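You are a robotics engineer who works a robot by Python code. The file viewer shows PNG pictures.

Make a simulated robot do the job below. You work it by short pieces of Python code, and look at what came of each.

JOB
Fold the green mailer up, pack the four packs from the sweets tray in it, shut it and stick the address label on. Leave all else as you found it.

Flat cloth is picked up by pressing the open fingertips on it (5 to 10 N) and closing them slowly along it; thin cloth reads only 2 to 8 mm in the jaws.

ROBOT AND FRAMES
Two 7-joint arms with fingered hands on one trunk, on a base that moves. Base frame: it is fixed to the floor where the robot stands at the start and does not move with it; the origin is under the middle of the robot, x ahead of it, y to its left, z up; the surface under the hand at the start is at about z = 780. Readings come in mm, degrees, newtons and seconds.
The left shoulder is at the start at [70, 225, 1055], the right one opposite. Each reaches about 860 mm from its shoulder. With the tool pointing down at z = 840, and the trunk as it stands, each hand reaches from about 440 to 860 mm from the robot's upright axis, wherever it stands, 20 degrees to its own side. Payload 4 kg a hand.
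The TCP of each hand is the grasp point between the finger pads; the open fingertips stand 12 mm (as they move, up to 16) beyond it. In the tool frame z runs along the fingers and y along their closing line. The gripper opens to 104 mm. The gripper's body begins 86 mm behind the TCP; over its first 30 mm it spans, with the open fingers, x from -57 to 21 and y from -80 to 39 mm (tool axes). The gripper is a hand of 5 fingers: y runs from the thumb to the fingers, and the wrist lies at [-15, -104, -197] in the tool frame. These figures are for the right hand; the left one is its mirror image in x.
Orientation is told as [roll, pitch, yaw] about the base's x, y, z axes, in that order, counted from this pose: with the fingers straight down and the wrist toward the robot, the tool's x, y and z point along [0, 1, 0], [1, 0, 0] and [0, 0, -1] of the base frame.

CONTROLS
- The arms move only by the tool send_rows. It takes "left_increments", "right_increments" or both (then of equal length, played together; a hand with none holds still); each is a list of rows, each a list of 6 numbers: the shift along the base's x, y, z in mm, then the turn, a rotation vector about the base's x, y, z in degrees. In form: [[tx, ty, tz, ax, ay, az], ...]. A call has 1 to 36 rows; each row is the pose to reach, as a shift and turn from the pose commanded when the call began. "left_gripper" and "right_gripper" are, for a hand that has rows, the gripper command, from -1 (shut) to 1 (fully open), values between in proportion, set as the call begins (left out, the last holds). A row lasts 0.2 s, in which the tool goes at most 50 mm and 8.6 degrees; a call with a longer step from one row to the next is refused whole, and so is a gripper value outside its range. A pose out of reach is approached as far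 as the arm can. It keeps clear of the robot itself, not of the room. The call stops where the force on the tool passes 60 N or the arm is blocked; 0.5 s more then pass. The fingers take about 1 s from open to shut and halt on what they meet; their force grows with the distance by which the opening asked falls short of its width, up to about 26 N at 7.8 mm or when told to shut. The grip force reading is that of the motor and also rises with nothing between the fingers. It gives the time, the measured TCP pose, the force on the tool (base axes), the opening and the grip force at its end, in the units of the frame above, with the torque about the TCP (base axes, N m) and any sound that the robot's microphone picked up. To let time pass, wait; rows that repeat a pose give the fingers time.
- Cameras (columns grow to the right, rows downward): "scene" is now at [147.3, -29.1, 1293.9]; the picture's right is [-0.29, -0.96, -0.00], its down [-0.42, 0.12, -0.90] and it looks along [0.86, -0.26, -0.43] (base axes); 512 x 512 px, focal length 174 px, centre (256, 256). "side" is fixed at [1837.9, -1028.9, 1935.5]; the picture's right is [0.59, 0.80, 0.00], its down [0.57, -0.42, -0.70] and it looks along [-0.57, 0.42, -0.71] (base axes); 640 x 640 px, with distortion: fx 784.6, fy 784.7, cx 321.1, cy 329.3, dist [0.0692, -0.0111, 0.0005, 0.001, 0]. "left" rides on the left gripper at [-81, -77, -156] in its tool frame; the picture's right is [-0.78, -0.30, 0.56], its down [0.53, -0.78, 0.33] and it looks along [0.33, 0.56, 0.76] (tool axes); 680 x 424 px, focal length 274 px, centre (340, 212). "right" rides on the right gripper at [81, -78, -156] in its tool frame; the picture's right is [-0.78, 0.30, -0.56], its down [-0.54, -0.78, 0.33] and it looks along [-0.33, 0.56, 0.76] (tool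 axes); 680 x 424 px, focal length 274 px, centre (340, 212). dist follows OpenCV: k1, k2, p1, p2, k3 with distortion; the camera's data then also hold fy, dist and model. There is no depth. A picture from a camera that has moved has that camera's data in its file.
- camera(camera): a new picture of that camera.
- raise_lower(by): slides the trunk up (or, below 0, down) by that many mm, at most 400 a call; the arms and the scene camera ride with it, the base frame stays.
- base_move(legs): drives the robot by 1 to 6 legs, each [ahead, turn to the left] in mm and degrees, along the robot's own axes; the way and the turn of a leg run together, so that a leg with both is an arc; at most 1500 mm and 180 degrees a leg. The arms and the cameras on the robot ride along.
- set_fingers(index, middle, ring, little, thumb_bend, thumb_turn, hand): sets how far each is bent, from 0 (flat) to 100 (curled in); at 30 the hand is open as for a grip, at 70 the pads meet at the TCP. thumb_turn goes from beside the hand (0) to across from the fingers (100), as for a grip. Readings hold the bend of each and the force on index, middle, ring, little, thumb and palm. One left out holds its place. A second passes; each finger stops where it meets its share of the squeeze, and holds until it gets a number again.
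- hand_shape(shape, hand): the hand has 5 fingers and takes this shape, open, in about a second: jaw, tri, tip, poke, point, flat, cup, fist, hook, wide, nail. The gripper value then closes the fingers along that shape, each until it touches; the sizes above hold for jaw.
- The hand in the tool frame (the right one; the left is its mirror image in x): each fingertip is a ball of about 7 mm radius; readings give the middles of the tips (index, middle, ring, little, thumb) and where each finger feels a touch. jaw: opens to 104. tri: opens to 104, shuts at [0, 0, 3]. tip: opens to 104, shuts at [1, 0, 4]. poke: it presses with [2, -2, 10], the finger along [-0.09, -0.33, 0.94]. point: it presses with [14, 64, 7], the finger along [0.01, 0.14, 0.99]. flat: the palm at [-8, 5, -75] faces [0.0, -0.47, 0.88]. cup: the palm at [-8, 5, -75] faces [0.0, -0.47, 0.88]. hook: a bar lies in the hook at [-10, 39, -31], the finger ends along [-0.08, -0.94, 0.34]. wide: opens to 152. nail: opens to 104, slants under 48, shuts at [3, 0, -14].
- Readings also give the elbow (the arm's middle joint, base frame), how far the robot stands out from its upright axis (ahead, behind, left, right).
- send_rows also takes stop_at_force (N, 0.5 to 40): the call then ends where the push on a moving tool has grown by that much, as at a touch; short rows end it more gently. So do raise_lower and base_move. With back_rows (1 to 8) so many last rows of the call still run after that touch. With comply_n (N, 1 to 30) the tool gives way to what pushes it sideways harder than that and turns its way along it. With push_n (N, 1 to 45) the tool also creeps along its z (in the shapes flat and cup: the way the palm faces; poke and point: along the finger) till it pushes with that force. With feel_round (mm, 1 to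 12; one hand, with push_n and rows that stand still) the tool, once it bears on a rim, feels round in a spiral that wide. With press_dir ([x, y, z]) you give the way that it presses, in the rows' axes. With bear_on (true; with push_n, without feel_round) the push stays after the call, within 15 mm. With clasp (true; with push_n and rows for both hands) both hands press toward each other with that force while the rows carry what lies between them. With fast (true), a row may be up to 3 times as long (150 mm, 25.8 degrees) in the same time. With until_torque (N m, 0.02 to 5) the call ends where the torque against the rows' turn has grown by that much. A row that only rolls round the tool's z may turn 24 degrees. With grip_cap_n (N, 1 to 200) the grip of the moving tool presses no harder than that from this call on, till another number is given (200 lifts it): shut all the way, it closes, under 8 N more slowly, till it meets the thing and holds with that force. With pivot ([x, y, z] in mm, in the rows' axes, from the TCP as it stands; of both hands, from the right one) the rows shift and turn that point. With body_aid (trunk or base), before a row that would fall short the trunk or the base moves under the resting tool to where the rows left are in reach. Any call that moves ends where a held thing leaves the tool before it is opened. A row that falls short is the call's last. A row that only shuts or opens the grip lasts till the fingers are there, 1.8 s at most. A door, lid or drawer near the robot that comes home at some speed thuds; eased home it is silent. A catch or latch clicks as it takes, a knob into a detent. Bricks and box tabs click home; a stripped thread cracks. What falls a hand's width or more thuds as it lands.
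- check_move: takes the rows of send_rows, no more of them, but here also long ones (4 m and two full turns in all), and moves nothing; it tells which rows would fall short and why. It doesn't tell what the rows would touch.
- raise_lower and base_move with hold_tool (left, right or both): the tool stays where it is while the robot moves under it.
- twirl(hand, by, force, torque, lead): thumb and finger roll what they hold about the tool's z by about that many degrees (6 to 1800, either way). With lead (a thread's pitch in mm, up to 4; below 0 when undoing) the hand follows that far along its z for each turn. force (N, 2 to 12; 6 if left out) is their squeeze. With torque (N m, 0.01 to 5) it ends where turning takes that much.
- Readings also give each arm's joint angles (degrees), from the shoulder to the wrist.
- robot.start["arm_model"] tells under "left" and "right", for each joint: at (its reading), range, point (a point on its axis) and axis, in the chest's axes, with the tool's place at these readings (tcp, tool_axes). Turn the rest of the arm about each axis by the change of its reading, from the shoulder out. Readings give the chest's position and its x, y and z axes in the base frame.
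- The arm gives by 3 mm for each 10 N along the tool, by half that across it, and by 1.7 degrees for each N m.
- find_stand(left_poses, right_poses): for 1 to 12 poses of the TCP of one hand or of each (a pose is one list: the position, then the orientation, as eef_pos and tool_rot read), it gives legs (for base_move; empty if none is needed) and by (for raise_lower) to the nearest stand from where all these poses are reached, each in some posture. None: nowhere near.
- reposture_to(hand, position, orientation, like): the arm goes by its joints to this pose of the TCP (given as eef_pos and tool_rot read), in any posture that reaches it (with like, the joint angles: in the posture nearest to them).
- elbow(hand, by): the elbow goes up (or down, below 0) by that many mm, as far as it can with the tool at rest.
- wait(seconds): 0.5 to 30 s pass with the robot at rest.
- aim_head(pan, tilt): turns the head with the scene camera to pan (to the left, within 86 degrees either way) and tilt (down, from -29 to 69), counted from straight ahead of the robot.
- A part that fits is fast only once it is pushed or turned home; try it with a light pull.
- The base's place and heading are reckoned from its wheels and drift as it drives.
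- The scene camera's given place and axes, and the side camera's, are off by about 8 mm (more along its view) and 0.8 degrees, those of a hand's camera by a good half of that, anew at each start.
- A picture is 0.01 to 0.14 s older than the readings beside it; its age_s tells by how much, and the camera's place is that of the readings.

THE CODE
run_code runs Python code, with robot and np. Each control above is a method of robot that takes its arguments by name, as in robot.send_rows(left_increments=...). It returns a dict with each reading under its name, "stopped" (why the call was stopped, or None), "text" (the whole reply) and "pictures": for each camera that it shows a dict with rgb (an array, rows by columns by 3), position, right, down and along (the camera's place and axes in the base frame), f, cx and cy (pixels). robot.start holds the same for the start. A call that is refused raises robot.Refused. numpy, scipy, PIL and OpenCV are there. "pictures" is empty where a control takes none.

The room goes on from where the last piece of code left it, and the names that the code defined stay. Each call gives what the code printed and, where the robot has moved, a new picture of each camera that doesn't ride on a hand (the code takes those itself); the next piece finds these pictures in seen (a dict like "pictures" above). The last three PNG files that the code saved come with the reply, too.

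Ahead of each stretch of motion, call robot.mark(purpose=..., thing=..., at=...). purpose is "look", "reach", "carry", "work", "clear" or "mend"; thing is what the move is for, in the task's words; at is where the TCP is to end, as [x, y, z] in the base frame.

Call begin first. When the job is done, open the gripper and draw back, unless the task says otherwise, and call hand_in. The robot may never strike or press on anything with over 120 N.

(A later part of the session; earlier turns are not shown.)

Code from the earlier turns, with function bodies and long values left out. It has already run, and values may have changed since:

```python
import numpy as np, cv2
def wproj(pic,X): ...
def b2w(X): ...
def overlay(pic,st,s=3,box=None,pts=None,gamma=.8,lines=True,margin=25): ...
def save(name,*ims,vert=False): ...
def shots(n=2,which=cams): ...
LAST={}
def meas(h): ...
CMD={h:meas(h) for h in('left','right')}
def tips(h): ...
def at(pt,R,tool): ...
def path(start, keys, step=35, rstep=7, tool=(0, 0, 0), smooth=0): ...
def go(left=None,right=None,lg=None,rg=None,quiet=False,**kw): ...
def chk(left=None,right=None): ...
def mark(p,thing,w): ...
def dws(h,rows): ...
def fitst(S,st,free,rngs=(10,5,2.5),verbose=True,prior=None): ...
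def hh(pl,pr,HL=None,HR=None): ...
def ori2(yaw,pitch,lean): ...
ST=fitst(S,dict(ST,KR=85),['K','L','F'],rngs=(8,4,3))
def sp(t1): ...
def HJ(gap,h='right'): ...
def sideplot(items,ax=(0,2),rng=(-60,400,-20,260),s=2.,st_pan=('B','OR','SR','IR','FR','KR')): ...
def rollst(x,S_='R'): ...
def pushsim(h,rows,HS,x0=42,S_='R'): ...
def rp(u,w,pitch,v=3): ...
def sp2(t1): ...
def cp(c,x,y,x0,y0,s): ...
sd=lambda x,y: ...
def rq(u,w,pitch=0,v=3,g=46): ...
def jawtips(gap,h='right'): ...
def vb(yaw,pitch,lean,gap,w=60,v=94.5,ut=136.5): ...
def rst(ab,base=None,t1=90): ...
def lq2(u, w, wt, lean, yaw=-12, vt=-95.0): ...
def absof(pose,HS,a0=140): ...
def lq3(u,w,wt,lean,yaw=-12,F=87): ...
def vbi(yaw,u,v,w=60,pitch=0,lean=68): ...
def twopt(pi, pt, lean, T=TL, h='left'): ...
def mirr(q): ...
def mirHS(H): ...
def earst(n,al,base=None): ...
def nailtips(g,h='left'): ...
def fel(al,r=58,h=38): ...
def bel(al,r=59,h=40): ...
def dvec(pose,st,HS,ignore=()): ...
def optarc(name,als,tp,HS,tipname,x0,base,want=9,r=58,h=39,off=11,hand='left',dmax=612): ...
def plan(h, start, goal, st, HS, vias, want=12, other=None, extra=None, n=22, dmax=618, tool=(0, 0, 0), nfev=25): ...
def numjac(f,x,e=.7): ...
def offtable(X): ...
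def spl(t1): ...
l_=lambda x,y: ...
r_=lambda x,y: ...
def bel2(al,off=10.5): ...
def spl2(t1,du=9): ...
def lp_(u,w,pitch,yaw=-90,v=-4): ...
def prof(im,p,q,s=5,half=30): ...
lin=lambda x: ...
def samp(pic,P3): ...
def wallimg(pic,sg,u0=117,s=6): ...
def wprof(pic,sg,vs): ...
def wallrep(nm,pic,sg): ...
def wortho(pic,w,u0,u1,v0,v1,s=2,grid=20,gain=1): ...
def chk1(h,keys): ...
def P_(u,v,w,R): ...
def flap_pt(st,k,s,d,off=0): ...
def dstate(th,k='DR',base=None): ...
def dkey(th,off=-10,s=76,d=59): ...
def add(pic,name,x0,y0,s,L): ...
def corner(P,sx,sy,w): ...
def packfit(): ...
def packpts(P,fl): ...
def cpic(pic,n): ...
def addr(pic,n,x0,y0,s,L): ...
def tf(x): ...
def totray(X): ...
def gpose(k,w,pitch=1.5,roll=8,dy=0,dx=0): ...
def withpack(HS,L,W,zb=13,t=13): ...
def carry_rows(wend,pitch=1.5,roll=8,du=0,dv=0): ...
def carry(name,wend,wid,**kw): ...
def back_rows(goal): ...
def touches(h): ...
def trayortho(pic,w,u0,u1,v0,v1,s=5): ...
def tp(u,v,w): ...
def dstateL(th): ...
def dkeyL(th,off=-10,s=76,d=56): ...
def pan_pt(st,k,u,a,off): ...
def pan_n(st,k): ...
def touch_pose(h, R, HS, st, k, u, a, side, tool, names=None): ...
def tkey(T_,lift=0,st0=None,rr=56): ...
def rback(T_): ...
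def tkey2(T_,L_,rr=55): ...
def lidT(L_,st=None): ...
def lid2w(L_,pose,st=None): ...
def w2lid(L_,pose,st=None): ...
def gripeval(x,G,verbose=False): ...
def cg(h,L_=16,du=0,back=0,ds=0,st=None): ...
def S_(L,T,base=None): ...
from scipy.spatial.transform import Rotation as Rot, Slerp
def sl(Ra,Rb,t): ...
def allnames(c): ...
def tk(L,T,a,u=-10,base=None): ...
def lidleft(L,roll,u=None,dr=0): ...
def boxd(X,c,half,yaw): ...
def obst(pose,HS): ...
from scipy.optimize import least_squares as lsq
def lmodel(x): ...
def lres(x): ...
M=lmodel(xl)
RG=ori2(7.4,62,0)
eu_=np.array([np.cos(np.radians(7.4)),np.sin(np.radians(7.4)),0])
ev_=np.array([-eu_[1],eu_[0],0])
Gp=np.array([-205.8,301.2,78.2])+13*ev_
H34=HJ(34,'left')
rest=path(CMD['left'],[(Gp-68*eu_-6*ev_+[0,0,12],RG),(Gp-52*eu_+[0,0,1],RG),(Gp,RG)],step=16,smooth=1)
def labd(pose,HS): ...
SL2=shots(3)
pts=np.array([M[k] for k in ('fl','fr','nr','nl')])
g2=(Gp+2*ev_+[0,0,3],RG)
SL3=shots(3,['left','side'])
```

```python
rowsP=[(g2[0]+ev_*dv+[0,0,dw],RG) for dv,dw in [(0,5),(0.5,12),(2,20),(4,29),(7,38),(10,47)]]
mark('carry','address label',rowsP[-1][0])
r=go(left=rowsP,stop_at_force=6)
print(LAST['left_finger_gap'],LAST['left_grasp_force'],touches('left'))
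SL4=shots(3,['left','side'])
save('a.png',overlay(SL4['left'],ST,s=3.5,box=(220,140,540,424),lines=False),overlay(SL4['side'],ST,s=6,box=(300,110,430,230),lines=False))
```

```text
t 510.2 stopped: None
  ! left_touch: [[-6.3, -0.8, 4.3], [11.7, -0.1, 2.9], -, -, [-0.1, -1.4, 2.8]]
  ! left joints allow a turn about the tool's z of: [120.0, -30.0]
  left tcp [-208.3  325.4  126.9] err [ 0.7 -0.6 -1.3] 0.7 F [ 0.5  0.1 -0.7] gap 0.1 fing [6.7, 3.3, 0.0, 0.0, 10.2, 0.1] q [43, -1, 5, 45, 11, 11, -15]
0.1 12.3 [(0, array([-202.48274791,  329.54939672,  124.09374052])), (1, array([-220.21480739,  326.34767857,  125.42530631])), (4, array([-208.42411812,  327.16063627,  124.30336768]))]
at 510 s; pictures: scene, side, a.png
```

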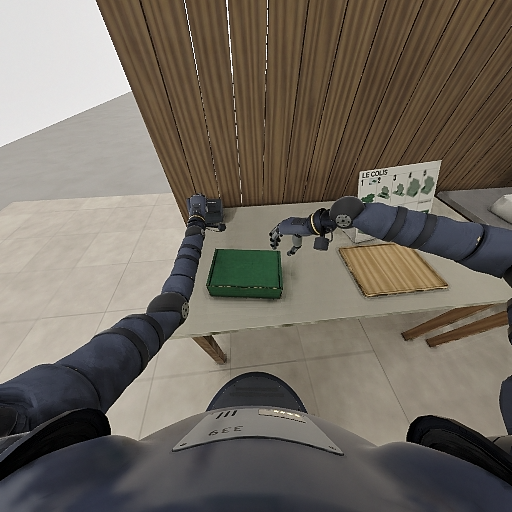

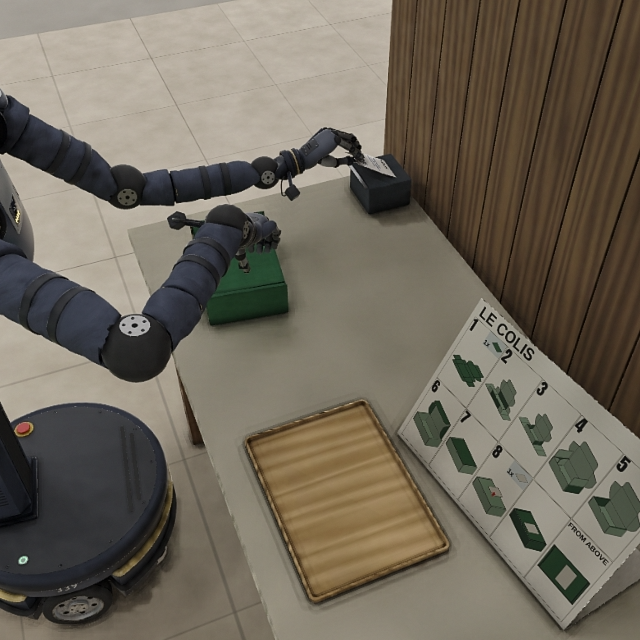

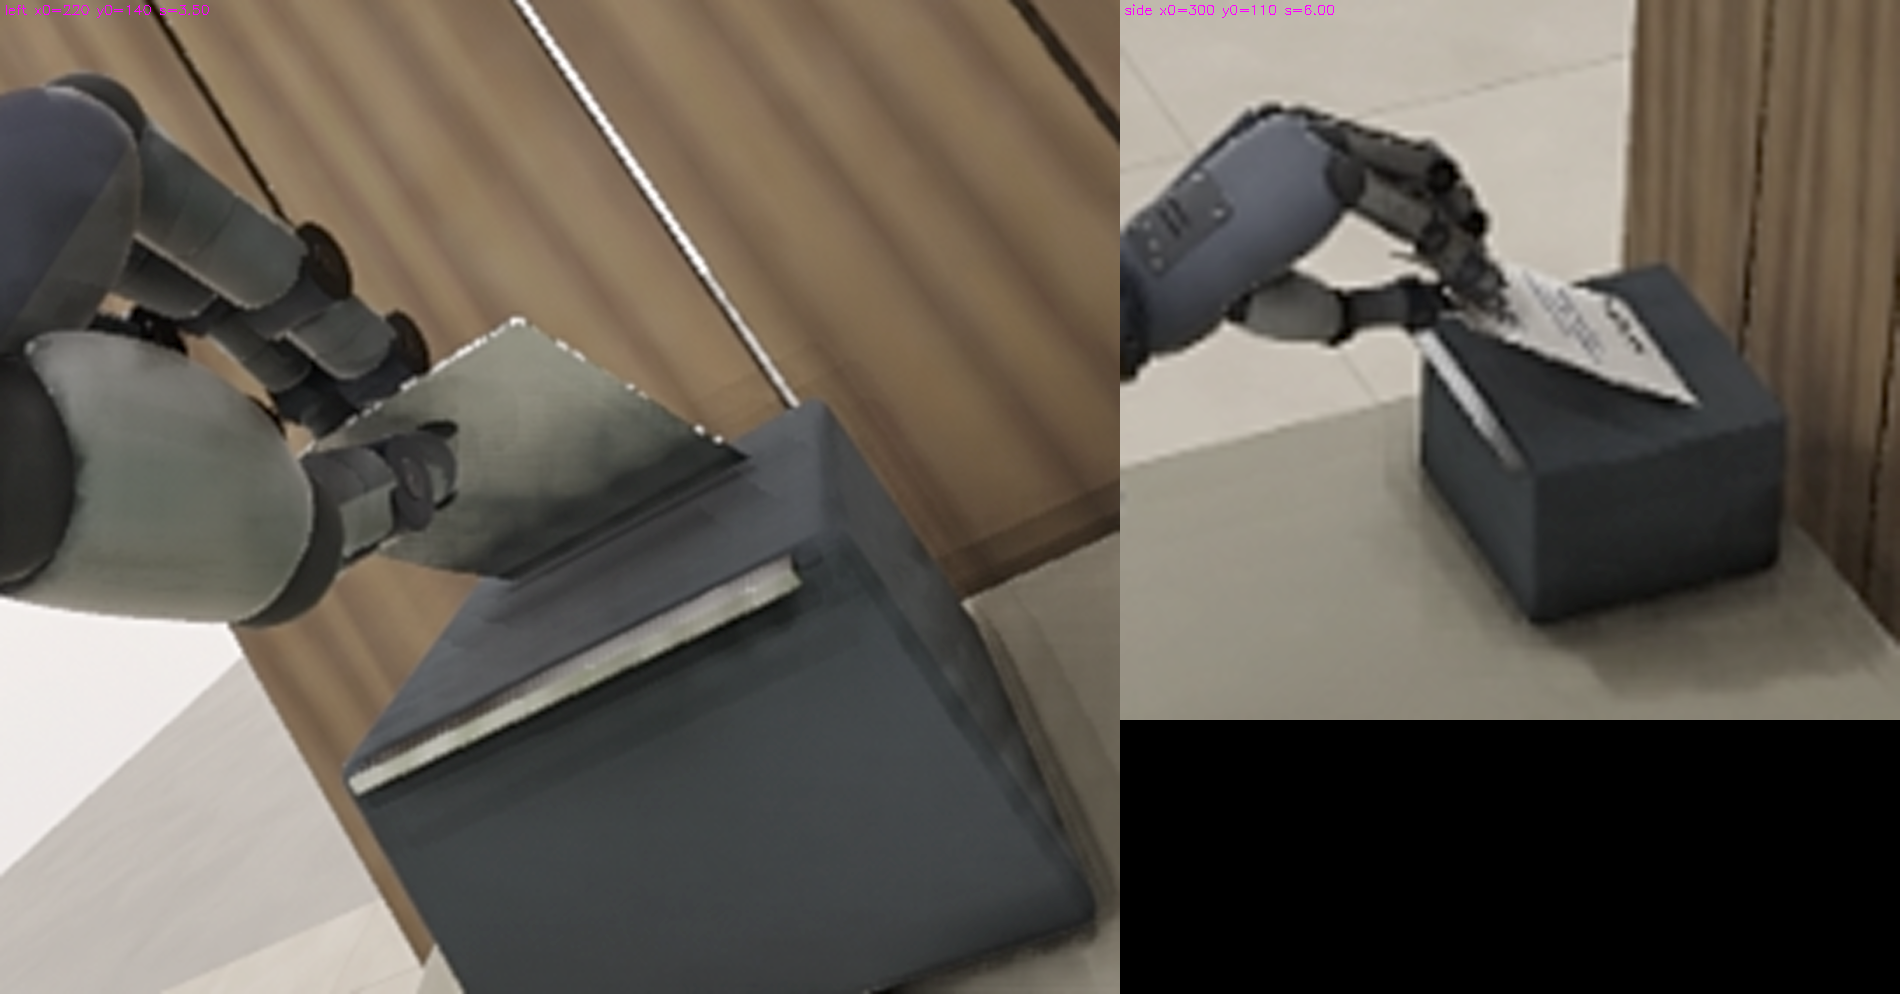

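```python
RPl=ori2(-0.4,66,0)
c0=CMD['left']
lift=[(c0[0]+np.array([0,-2,10]),RG),(c0[0]+np.array([1,-6,22]),RG)]
kl=[(np.array([-190,270,190.]),RG),(np.array([-110,110,200.]),sl(RG,RPl,0.5)),(np.array([-20,-15,195.]),RPl),(np.array([18,-38,180.]),RPl)]
lrows=path(lift[-1],kl,step=34,rstep=6,smooth=1)
H0L=HJ(0,'left'); H36=HJ(36,'right')
for a in lrows: print(np.round(a[0]),{k:v[0] for k,v in obst(a,H0L).items()},np.round(np.ravel(hh(a,CMD['right'],H0L,H36))[0].astype(float)),np.round(dws('left',[a])))
low=[(np.array([19,-38,w_]),RPl) for w_ in (160.,140.,120.)]
c=chk(left=lift+lrows+low)
```

```text
[-199.  296.  169.] {'prn': 88, 'box': 57, 'tab': 122} 164.0 [564]
[-191.  272.  188.] {'prn': 117, 'box': 70, 'tab': 141} 148.0 [535]
[-177.  244.  192.] {'prn': 138, 'box': 67, 'tab': 143} 129.0 [508]
[-163.  215.  193.] {'prn': 160, 'box': 64, 'tab': 143} 113.0 [482]
[-148.  187.  195.] {'prn': 185, 'box': 63, 'tab': 144} 102.0 [456]
[-134.  158.  197.] {'prn': 211, 'box': 62, 'tab': 144} 99.0 [431]
[-120.  130.  199.] {'prn': 238, 'box': 63, 'tab': 145} 102.0 [407]
[-104.  102.  200.] {'prn': 264, 'box': 68, 'tab': 144} 111.0 [386]
[-86.  76. 199.] {'prn': 289, 'box': 74, 'tab': 141} 123.0 [369]
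[-67.  50. 198.] {'prn': 315, 'box': 80, 'tab': 139} 132.0 [354]
[-49.  25. 197.] {'prn': 342, 'box': 87, 'tab': 136} 115.0 [340]
[-30.  -1. 196.] {'prn': 369, 'box': 95, 'tab': 134} 100.0 [329]
[ -8. -22. 190.] {'prn': 393, 'box': 89, 'tab': 127} 85.0 [328]
[ 18. -38. 180.] {'prn': 412, 'box': 79, 'tab': 117} 71.0 [338]
check: every row is in reach
left fingertips at the last pose, as now bent (base frame): [[691.0, -477.0, 902.0], [676.0, -470.0, 903.0], [658.0, -470.0, 900.0], [641.0, -472.0, 907.0], [684.0, -479.0, 893.0]]
at 510 s; pictures: scene, side
```

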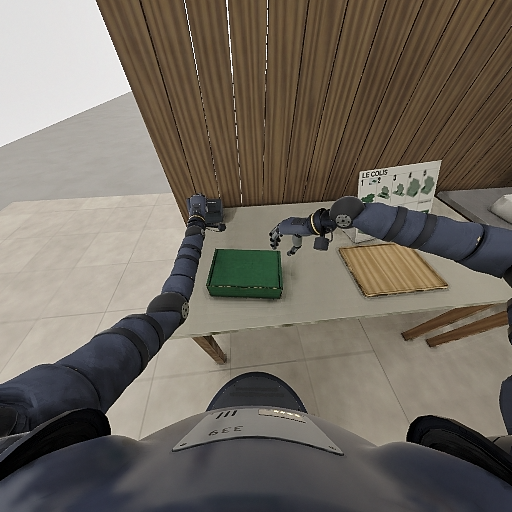

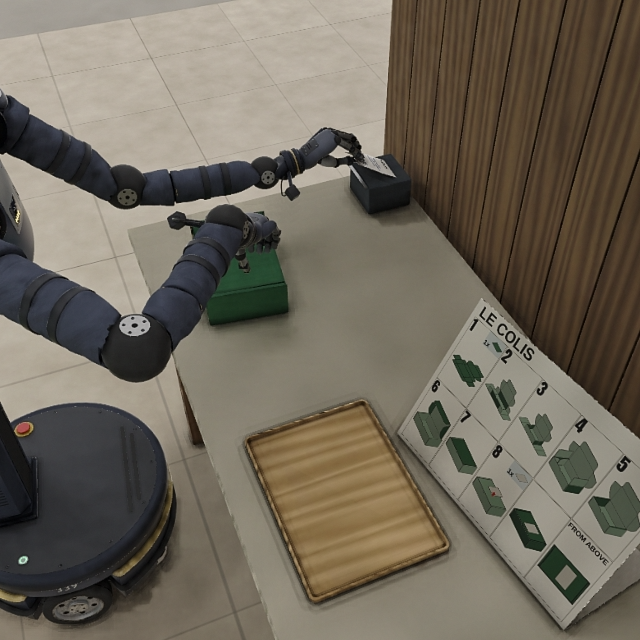

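```python
mark('carry','address label',lrows[-1][0])
r=go(left=lift,stop_at_force=5)
if not r['stopped']:
    r=go(left=lrows)
SL5=shots(3)
print(touches('left'),np.round(b2w(np.array(LAST['left_elbow']))))
save('a.png',overlay(SL5['left'],ST,s=2,box=(0,0,680,424),lines=True),overlay(SL5['right'],ST,s=2,box=(0,0,680,424),lines=True),vert=True)
save('b.png',overlay(SL5['side'],ST,s=5,box=(140,150,310,335),lines=False),overlay(SL5['scene'],ST,s=7,box=(195,205,320,320),lines=False))
```

```text
t 511.5 stopped: None
  ! left_touch: [[-5.7, -0.4, 3.6], [11.4, 0.0, 2.7], -, -, [-0.2, -1.1, 2.9]]
  ! left joints allow a turn about the tool's z of: [150.0, -20.0]
  left tcp [-207.5  320.3  149.7] err [ 0.5  0.3 -0.5] 0.7 F [-0.2 -0.4 -0.2] gap 0.1 fing [6.6, 3.3, 0.1, 0.0, 10.2, 0.0] q [41, -2, 7, 52, 10, 5, -17]
t 514.8 stopped: None
  ! left_touch: [[-6.2, -0.6, 3.9], [12.0, -0.2, 3.0], -, -, [-0.7, -1.7, 3.2]]
  ! left joints allow a turn about the tool's z of: [280.0, 0.0]
  left tcp [ 19.8 -35.8 179.9] err [ 1.8  2.2 -0.1] 0.8 F [-0.8  0.1 -0.6] gap 0.1 fing [6.6, 3.4, 0.0, 0.1, 9.6, 0.0] q [-17, -6, -34, 124, -87, -24, 65]
[(0, array([ 26.00567834, -32.55955512, 177.66991473])), (1, array([  7.80445876, -33.04201643, 178.5022828 ])), (4, array([ 20.4922581 , -33.60427196, 176.99111881]))] [-125. -528.   71.]
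at 515 s; pictures: scene, side, a.png, b.png
```

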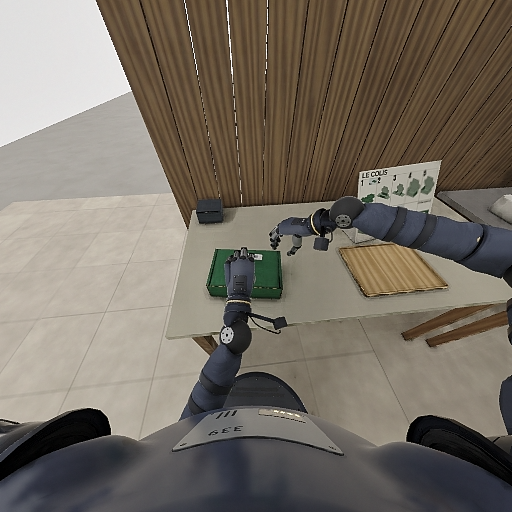

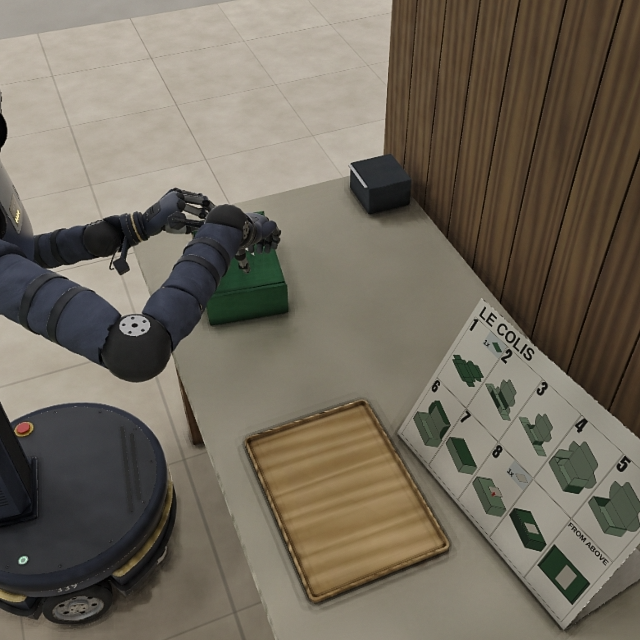

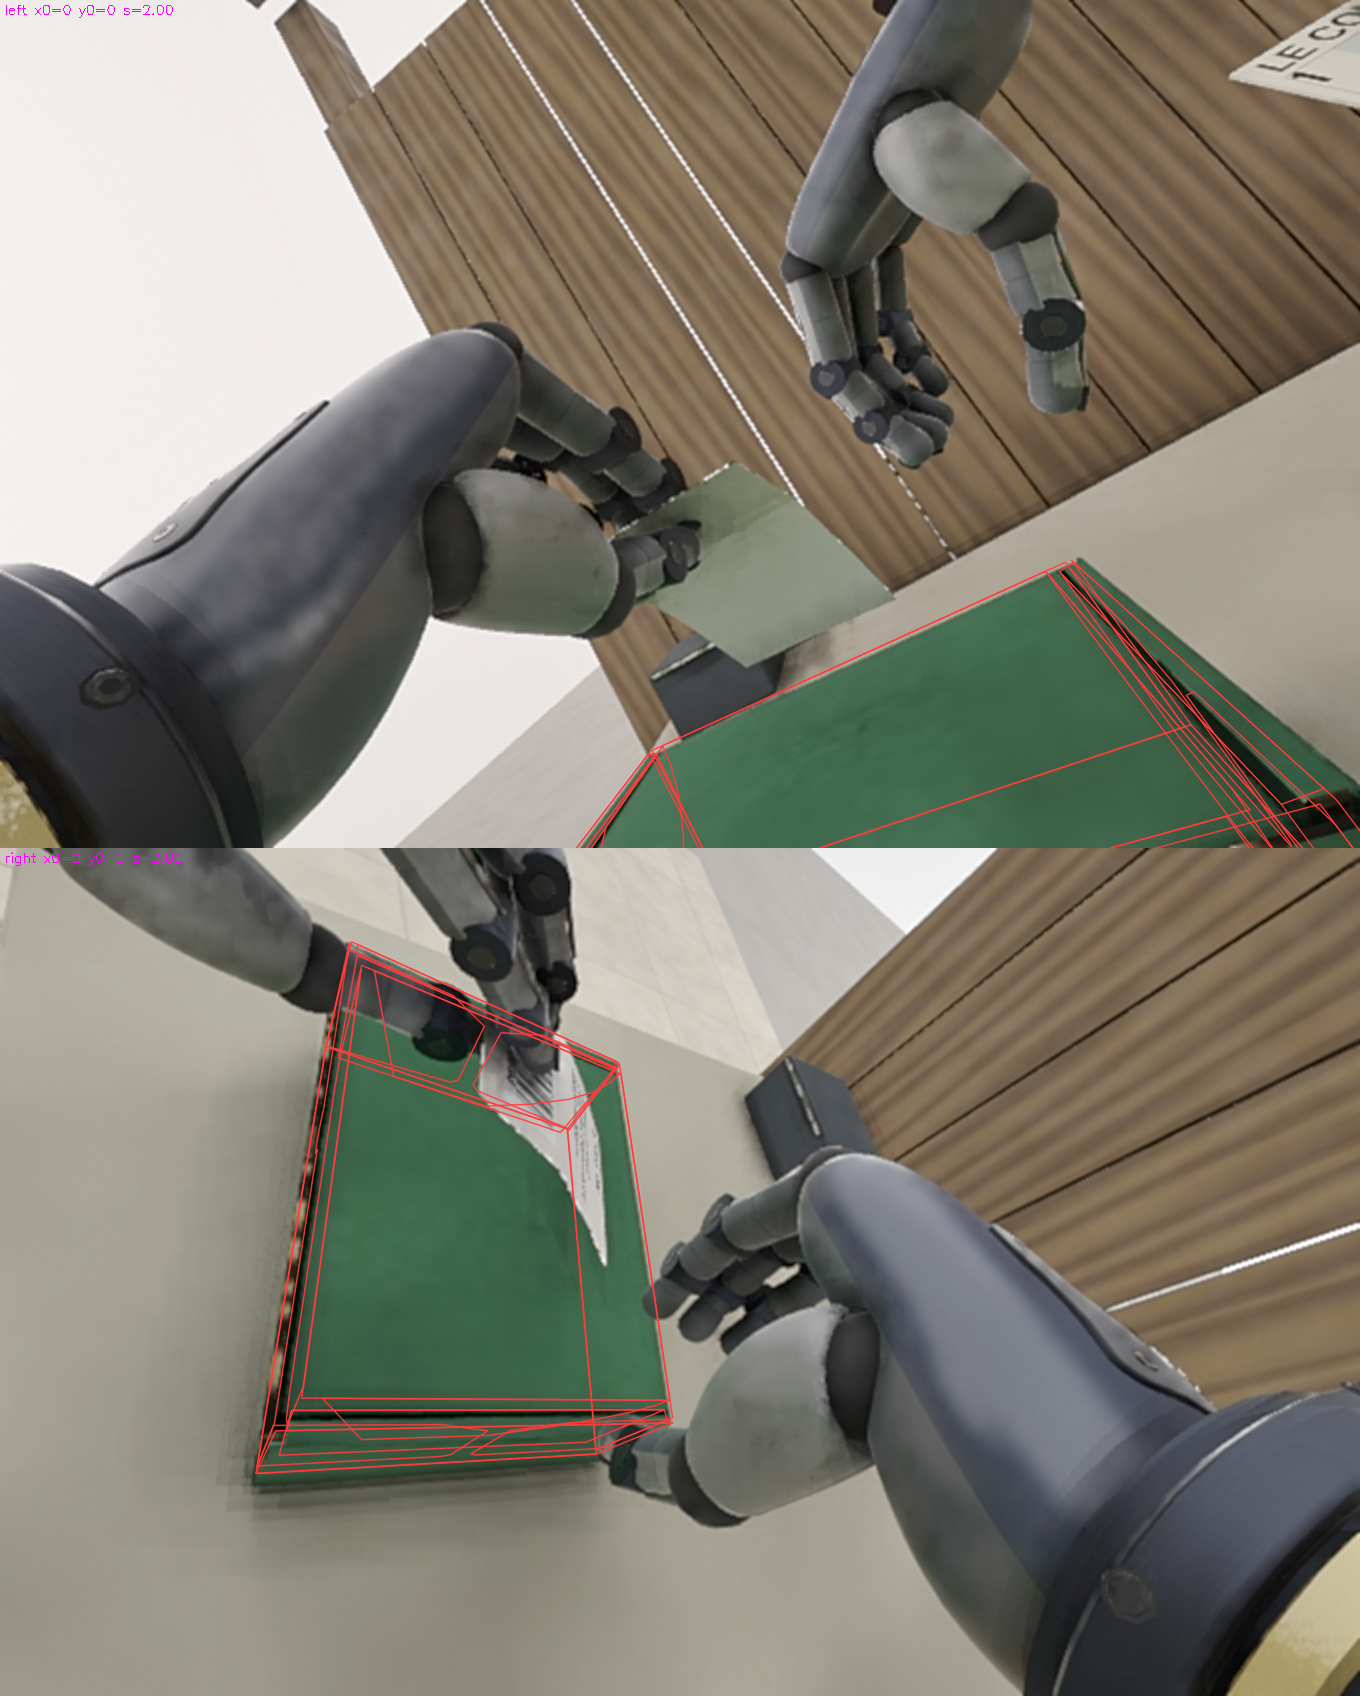

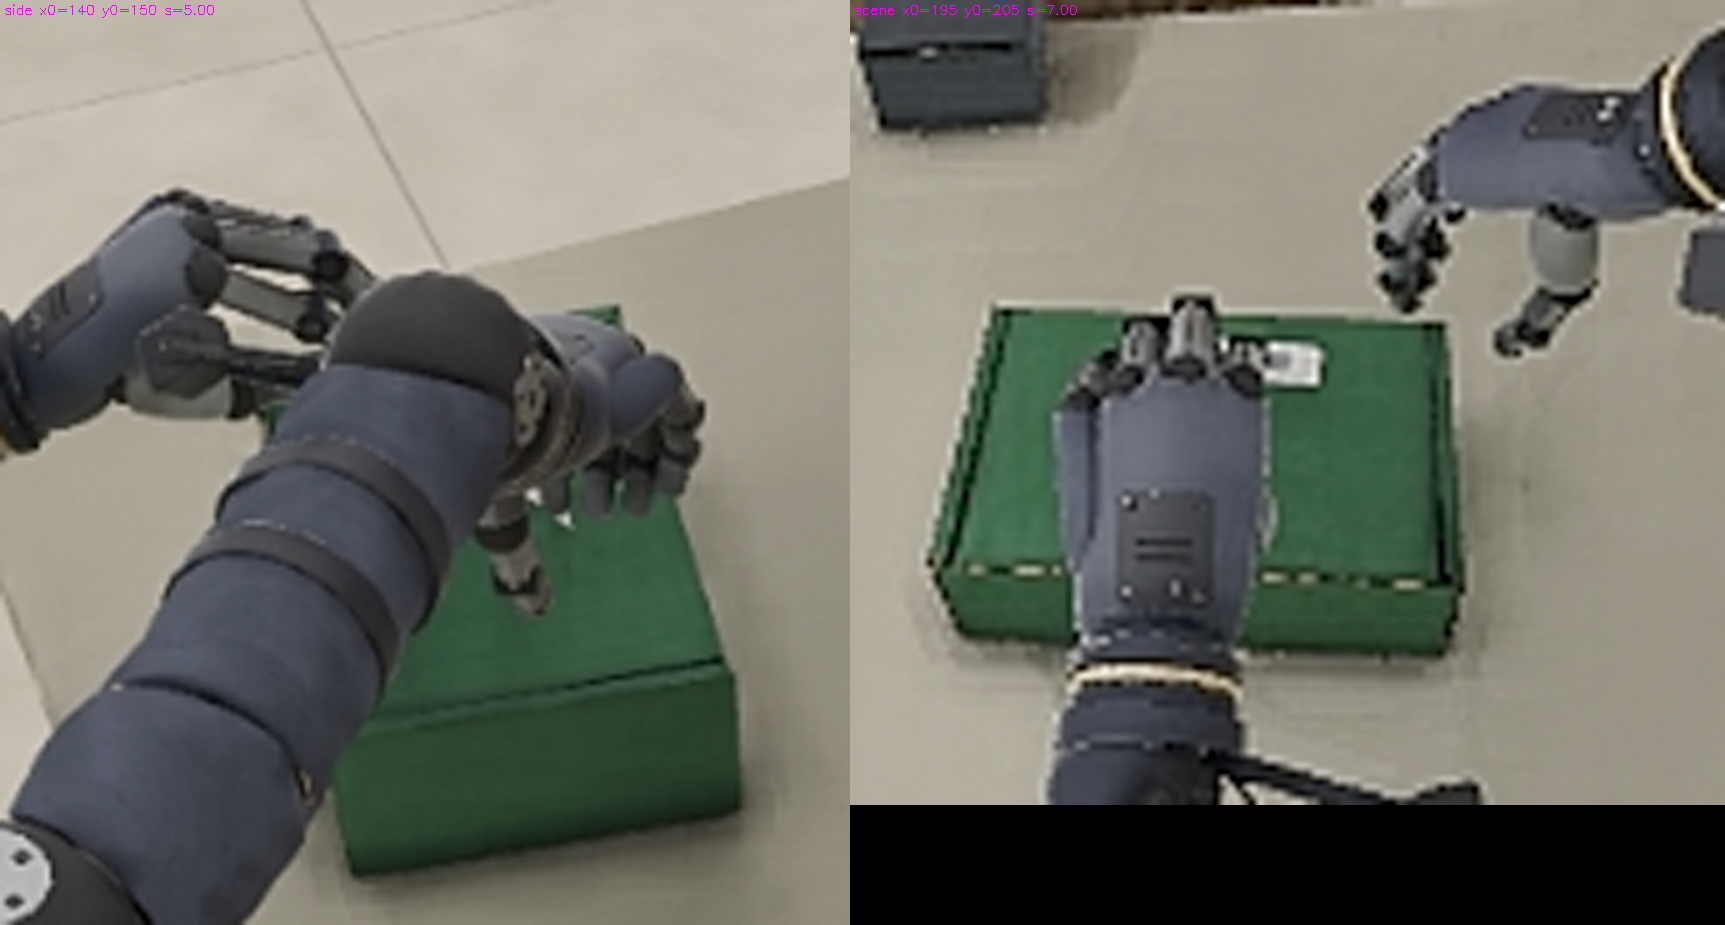

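```python
SL5=shots(6,['left','right','scene','side'])
save('a.png',overlay(SL5['left'],ST,s=7,box=(295,220,460,345),lines=False),overlay(SL5['right'],ST,s=7,box=(215,80,325,220),lines=False))
```

```text
at 515 s; pictures: a.png
```

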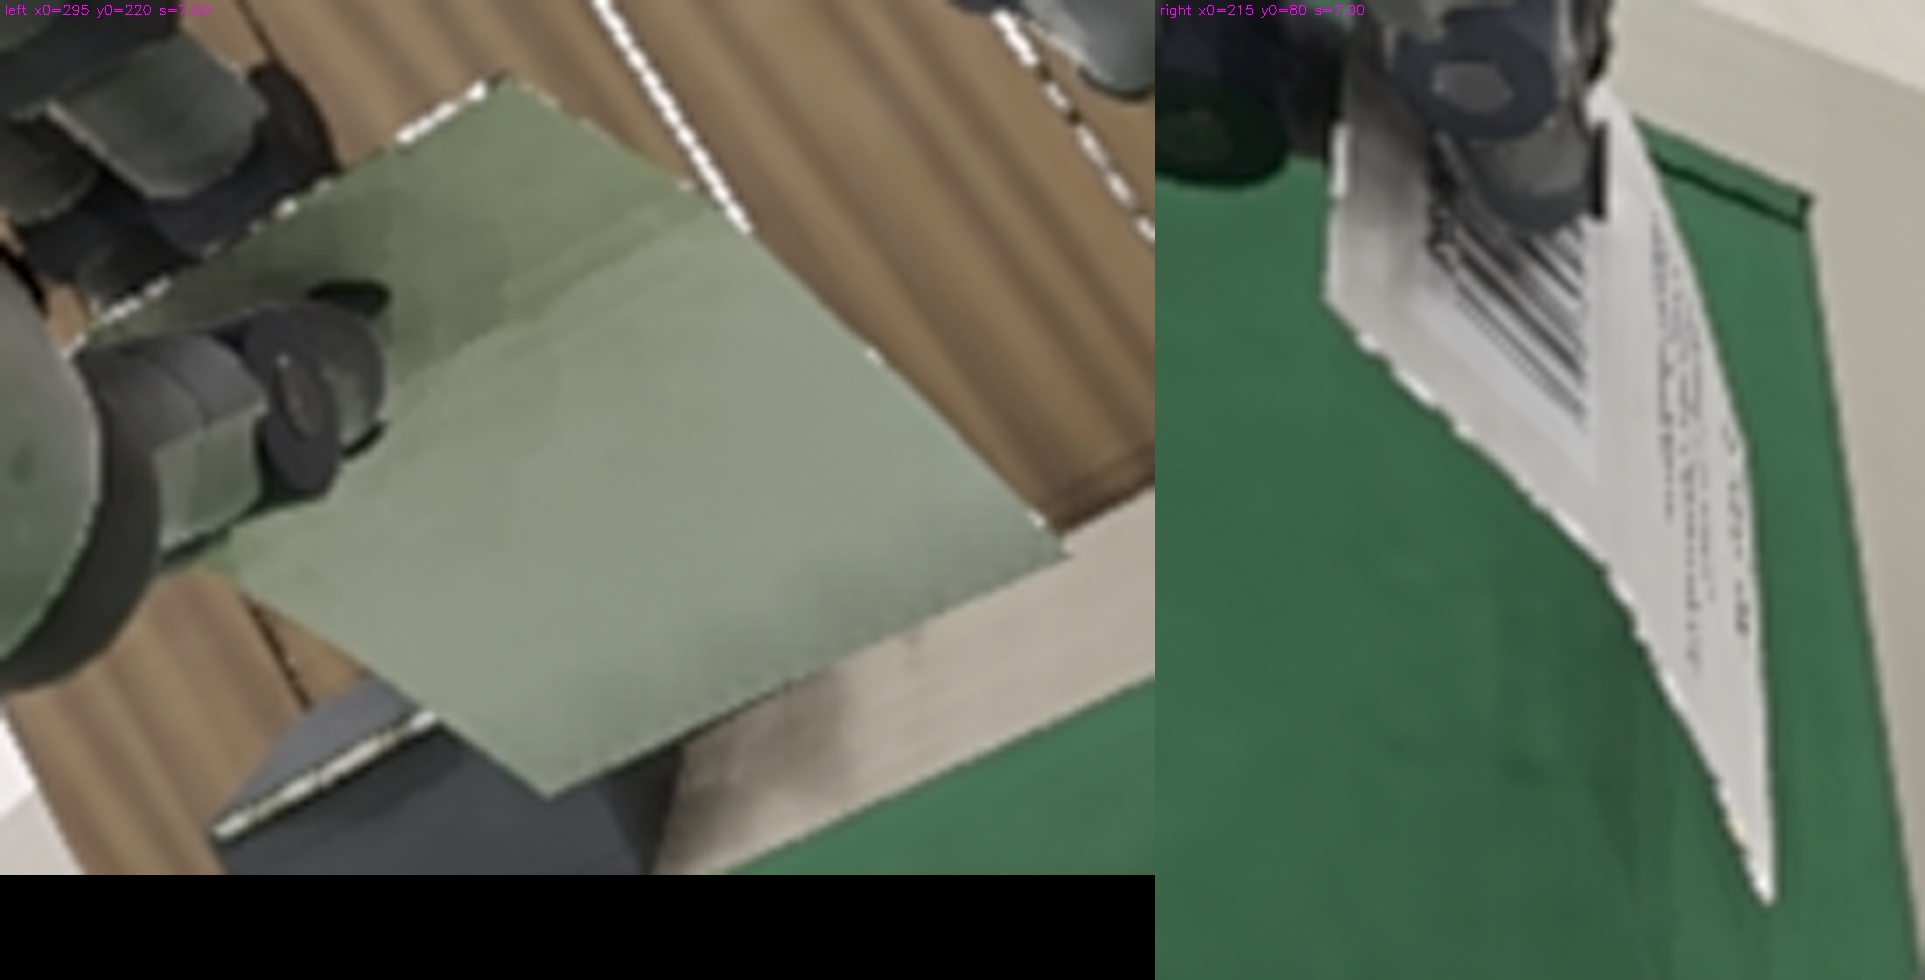

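```python
def lab_pts(x,W=77,seg=38.3):
    Rb_=Rot.from_euler('ZY',[x[3],x[4]],degrees=True).as_matrix()
    c=np.zeros(3); C=[c]
    for t in x[5:8]:
        c=c+seg*np.array([0,np.cos(np.radians(t)),-np.sin(np.radians(t))]); C.append(c)
    C=np.array(C)
    return x[:3]+(C+[-W/2,0,0])@Rb_.T, x[:3]+(C+[W/2,0,0])@Rb_.T
def zl(p,o,x0,y0,s): return (np.array(p,float)-[o,0])/s+[x0,y0]-0.5
obsL={('r',0):(505,75),('r',1):(705,200),('r',3):(1072,555),('l',3):(550,800)}
obsR={('r',0):(1325,298),('r',1):(1602,567),('r',3):(1772,905),('l',3):(1745,440)}
def dline(p,a,b):
    d=(b-a)/np.linalg.norm(b-a); return d[0]*(p-a)[1]-d[1]*(p-a)[0]
def lres2(x):
    Lp,Rp=lab_pts(x,x[8],x[9]); r=[]
    for cam,ob,zz in (('left',obsL,(0,295,220,7)),('right',obsR,(1155,215,80,7))):
        pl_=np.array(wproj(SL5[cam],Lp)); pr_=np.array(wproj(SL5[cam],Rp))
        for (sd,i),p in ob.items(): r+=list((pr_ if sd=='r' else pl_)[i]-zl(p,*zz))
        if cam=='left': r+=[dline(zl((75,348),*zz),pl_[0],pr_[0]),dline(zl((235,590),*zz),pl_[1],pl_[2])]
        else: r+=[dline(zl((1338,125),*zz),pl_[0],pr_[0]),dline(zl((1615,95),*zz),pl_[1],pl_[2]),dline(zl((1715,780),*zz),pr_[2],pr_[3])]
    r+=[(x[8]-77)*0.5,(x[9]-38.3)*1.0]
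    return np.array(r)
f_=lsq(lres2,[20,-50,185,0,0,25,42,48,77,38.3]); xb=f_.x
print(np.round(xb,1),np.round(f_.fun,1))
Lp,Rp=lab_pts(xb,xb[8],xb[9]); print(np.round(Lp,1),np.round(Rp,1)); print(meas('left')[0])
stb=fitst({k:SL5[k] for k in ('left','right','scene')},ST,['u','v','yaw'])
save('a.png',overlay(SL5['right'],ST,s=3,box=(100,30,360,330),lines=False),overlay(SL5['scene'],ST,s=8,box=(200,240,290,305),lines=False))
```

```text
[ 17.7 -52.7 187.6  -2.4   0.7  29.5  47.2  47.5  77.4  38.6] [ 0.6 -0.2  1.7  0.8  0.2 -0.1 -0.8 -0.7 -0.  -0.2  0.2 -0.3  0.5 -2.
  0.  -0.1 -0.8  1.2 -0.4  0.5 -0.1  0.2  0.3]
[[-21.  -51.1 188.1]
 [-19.8 -17.5 169.1]
 [-19.1   8.8 140.8]
 [-18.4  34.8 112.3]] [[ 56.4 -54.3 187.2]
 [ 57.5 -20.7 168.1]
 [ 58.3   5.6 139.8]
 [ 59.   31.6 111.3]]
[ 19.78671814 -35.7947834  179.87623111]
{'left': 78, 'right': 54, 'scene': 135} med 0.93 {'u': (2.7, 0.2), 'v': (-2.4, 0.3), 'yaw': (-0.3, 0.2)}
at 515 s; pictures: a.png
```

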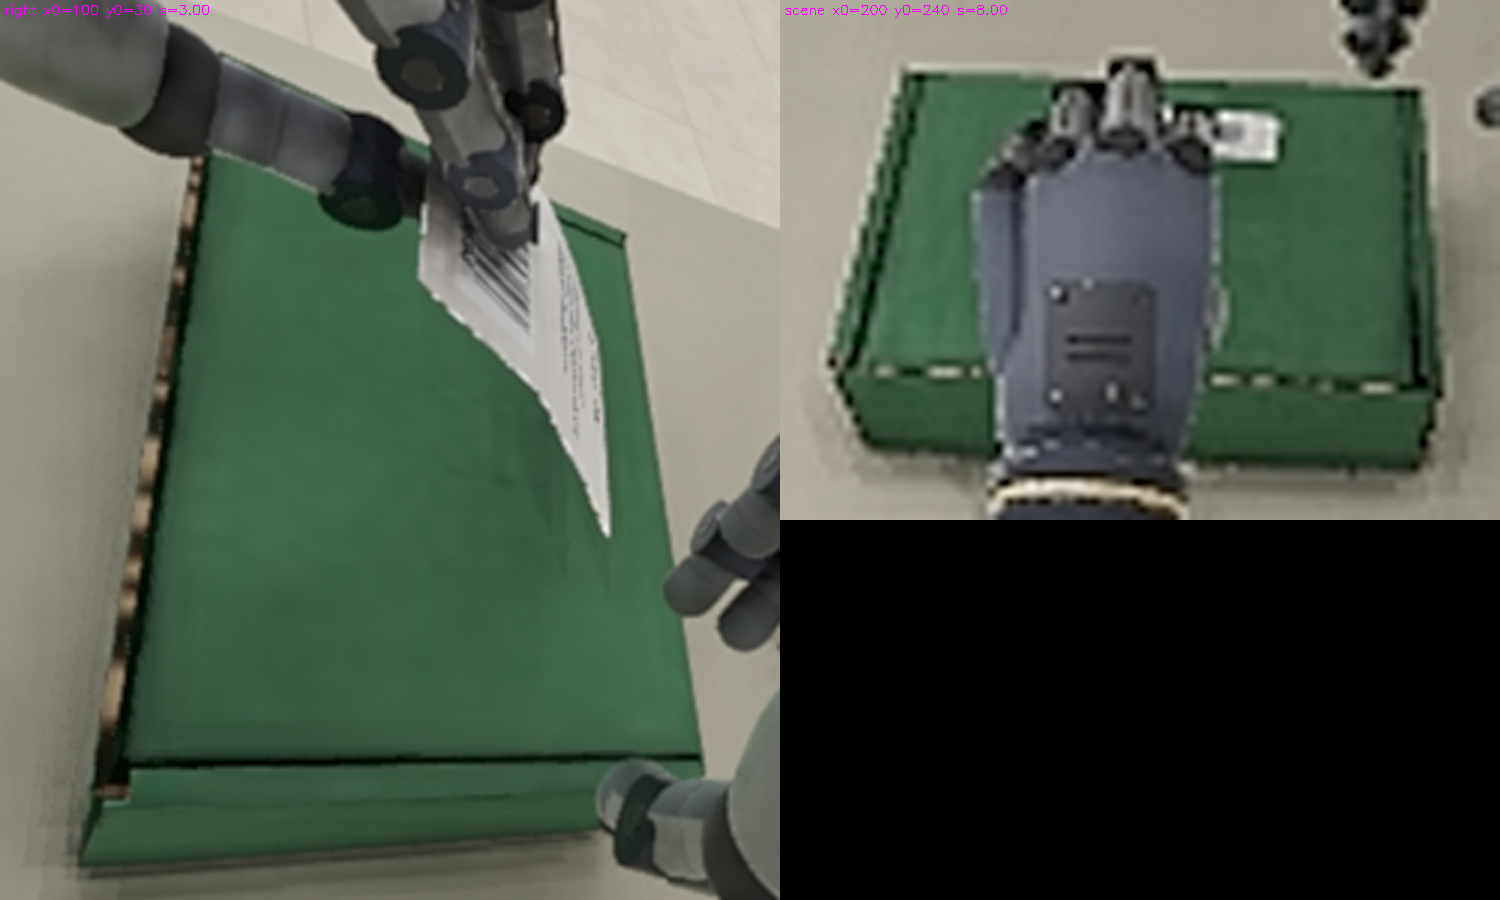

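```python
pm=meas('left')
Hw=(Lp[1]+Rp[1])/2; HT=pm[1].T@(Hw-pm[0])          # hinge in tool frame
ax_w=(Rp[1]-Lp[1])/np.linalg.norm(Rp[1]-Lp[1])
byaw=-0.4
ax_t=np.array([np.cos(np.radians(byaw)),np.sin(np.radians(byaw)),0])
cr=np.cross(ax_w,ax_t); Ral=Rot.from_rotvec(cr/np.linalg.norm(cr)*np.arcsin(np.linalg.norm(cr))).as_matrix()@pm[1]
print('hinge tool',np.round(HT,1))
vv=np.array([-ax_t[1],ax_t[0],0]); FAR=np.array([21.5,58.5,81.0]); LM=77.2
def lay(th,dp,dz=0):
    Rr=Rot.from_rotvec(-np.radians(dp)*ax_t).as_matrix()@Ral
    Hh_=FAR-LM*np.cos(np.radians(th))*vv+[0,0,LM*np.sin(np.radians(th))+dz]
    return at(Hh_,Rr,HT)
seq=[(47,0,18),(47,0,7),(47,0,0),(42,3,0),(35,8,0),(27,14,0),(19,20,0),(11,26,0),(5,30,0),(1,32,0),(-1,33,0)]
lrows=[lay(*s) for s in seq]
lrows[0]=(lrows[0][0]-8*vv,lrows[0][1])
RP2=ori2(85,2,0)
n=len(lrows); rc=CMD['right']; rend=np.array([24,27,116.])
ts=np.clip((np.arange(1,n+1)-2)/(n-2),0,1); ts2=np.arange(1,n+1)/n
rrows=[(rc[0]+(rend-rc[0])*np.array([t**1.3,t,t**1.8]),sl(rc[1],RP2,min(1,t2*1.3))) for t,t2 in zip(ts,ts2)]
for s,a,b in zip(seq,lrows,rrows):
    N,C,rr=H36; X=b[0]+C@b[1].T
    th=np.radians(s[0]); cc=FAR-LM/2*np.cos(th)*vv+[0,0,LM/2*np.sin(th)+s[2]]
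    q=np.abs((X-cc)@Rot.from_rotvec([-th,0,0]).as_matrix())-[39,39,0.3]; dl=(np.linalg.norm(np.maximum(q,0),axis=1)-rr).min()
    print(s,np.round(a[0],1),obst(a,H0L)['box'],np.round(b[0]),hh(a,b,H0L,H36),round(dl))
print(hh(lrows[-1],(np.array([22,27,90.]),RP2),H0L,H36))
c=chk(left=lrows+[lrows[-1]],right=rrows+[(np.array([22,27,90.]),RP2)])
```

```text
hinge tool [ 1.  -3.3 19.9]
(47, 0, 18) [ 22.5 -18.8 166.8] (66, np.str_('thumb')) [125.  15. 160.] (57, 'index_tip', 'index') 34
(47, 0, 7) [ 22.5 -10.8 155.8] (55, np.str_('thumb')) [125.  15. 160.] (54, 'index_tip', 'index') 37
(47, 0, 0) [ 22.5 -10.8 148.8] (48, np.str_('thumb')) [119.  16. 159.] (50, 'index_tip', 'index') 34
(42, 3, 0) [ 22.5 -14.9 144.8] (45, np.str_('thumb')) [111.  18. 157.] (45, 'index_tip', 'index') 31
(35, 8, 0) [ 22.5 -19.7 138.8] (41, np.str_('thumb_tip')) [101.  19. 154.] (40, 'index', 'index') 31
(27, 14, 0) [ 22.4 -23.7 131. ] (33, np.str_('thumb_tip')) [ 90.  20. 150.] (36, 'index', 'index') 35
(19, 20, 0) [ 22.4 -26.3 122.4] (25, np.str_('thumb_tip')) [ 78.  22. 145.] (32, 'index', 'index') 38
(11, 26, 0) [ 22.4 -27.3 113.2] (16, np.str_('thumb_tip')) [ 65.  23. 139.] (28, 'index', 'index_tip') 39
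(5, 30, 0) [ 22.4 -27.2 105.8] (9, np.str_('thumb_tip')) [ 52.  24. 132.] (24, 'middle', 'index') 37
(1, 32, 0) [ 22.4 -26.8 100.7] (4, np.str_('thumb_tip')) [ 38.  26. 124.] (19, 'ring', 'index') 32
(-1, 33, 0) [ 22.4 -26.5  98.2] (2, np.str_('thumb_tip')) [ 24.  27. 116.] (18, 'ring', 'index_tip') 24
(16, 'ring', 'index')
check: every row is in reach
left fingertips at the last pose, as now bent (base frame): [[699.0, -467.0, 877.0], [683.0, -460.0, 878.0], [666.0, -461.0, 879.0], [651.0, -459.0, 890.0], [690.0, -474.0, 873.0]]
right fingertips at the last pose, as now bent (base frame): [[688.0, -415.0, 868.0], [695.0, -399.0, 868.0], [702.0, -384.0, 872.0], [708.0, -370.0, 885.0], [735.0, -432.0, 867.0]]
at 515 s; pictures: scene, side
```

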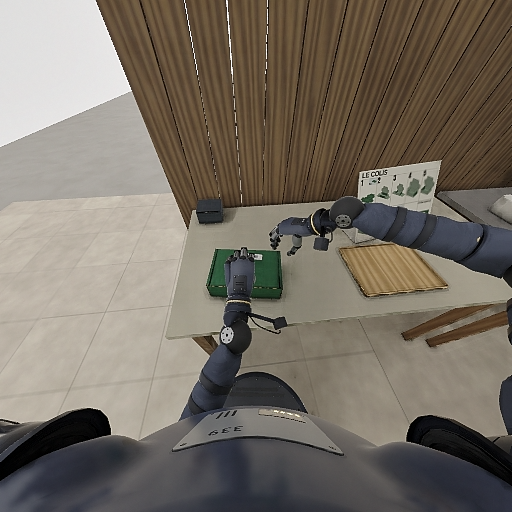

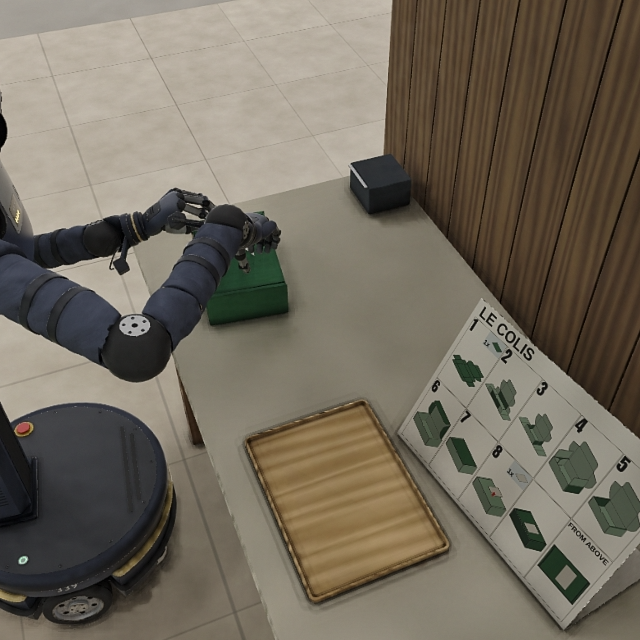

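```python
r1=[lrows[0],lay(47,0,6)]
mark('carry','address label',r1[-1][0])
r=go(left=r1)
SL6=shots(4,['left','right'])
pm2=meas('left')
def carry_pts(P): return pm2[0]+(P-pm[0])@pm[1]@pm2[1].T
Lq,Rq=carry_pts(Lp),carry_pts(Rp); print(np.round(Lq[3],1),np.round(Rq[3],1))
tgt=np.array([FAR-39*ax_t,FAR+39*ax_t])
bx=np.array([[-127,83.5,82],[127,83.5,82],[127,-83.5,82],[-127,-83.5,82.]])
save('a.png',overlay(SL6['left'],ST,s=3,box=(280,200,680,424),pts=np.vstack([Lq,Rq,tgt,bx]),lines=False),overlay(SL6['right'],ST,s=2.5,box=(100,30,370,330),pts=np.vstack([Lq,Rq,tgt,bx]),lines=False))
```

```text
t 515.6 stopped: None
  ! left_touch: [[-6.4, -1.4, 4.3], [12.3, 0.0, 2.7], -, -, [0.2, -0.2, 2.4]]
  ! left joints allow a turn about the tool's z of: [290.0, -10.0]
  left tcp [ 21.3 -10.2 154.6] err [-1.2  0.6 -0.2] 0.8 F [-0.5 -0.4  0.3] gap 0.1 fing [6.8, 3.4, 0.0, 0.0, 9.5, 0.0] q [-10, -1, -36, 117, -89, -32, 73]
[-18.1  58.7  85.9] [59.4 57.5 85.7]
at 516 s; pictures: scene, side, a.png
```

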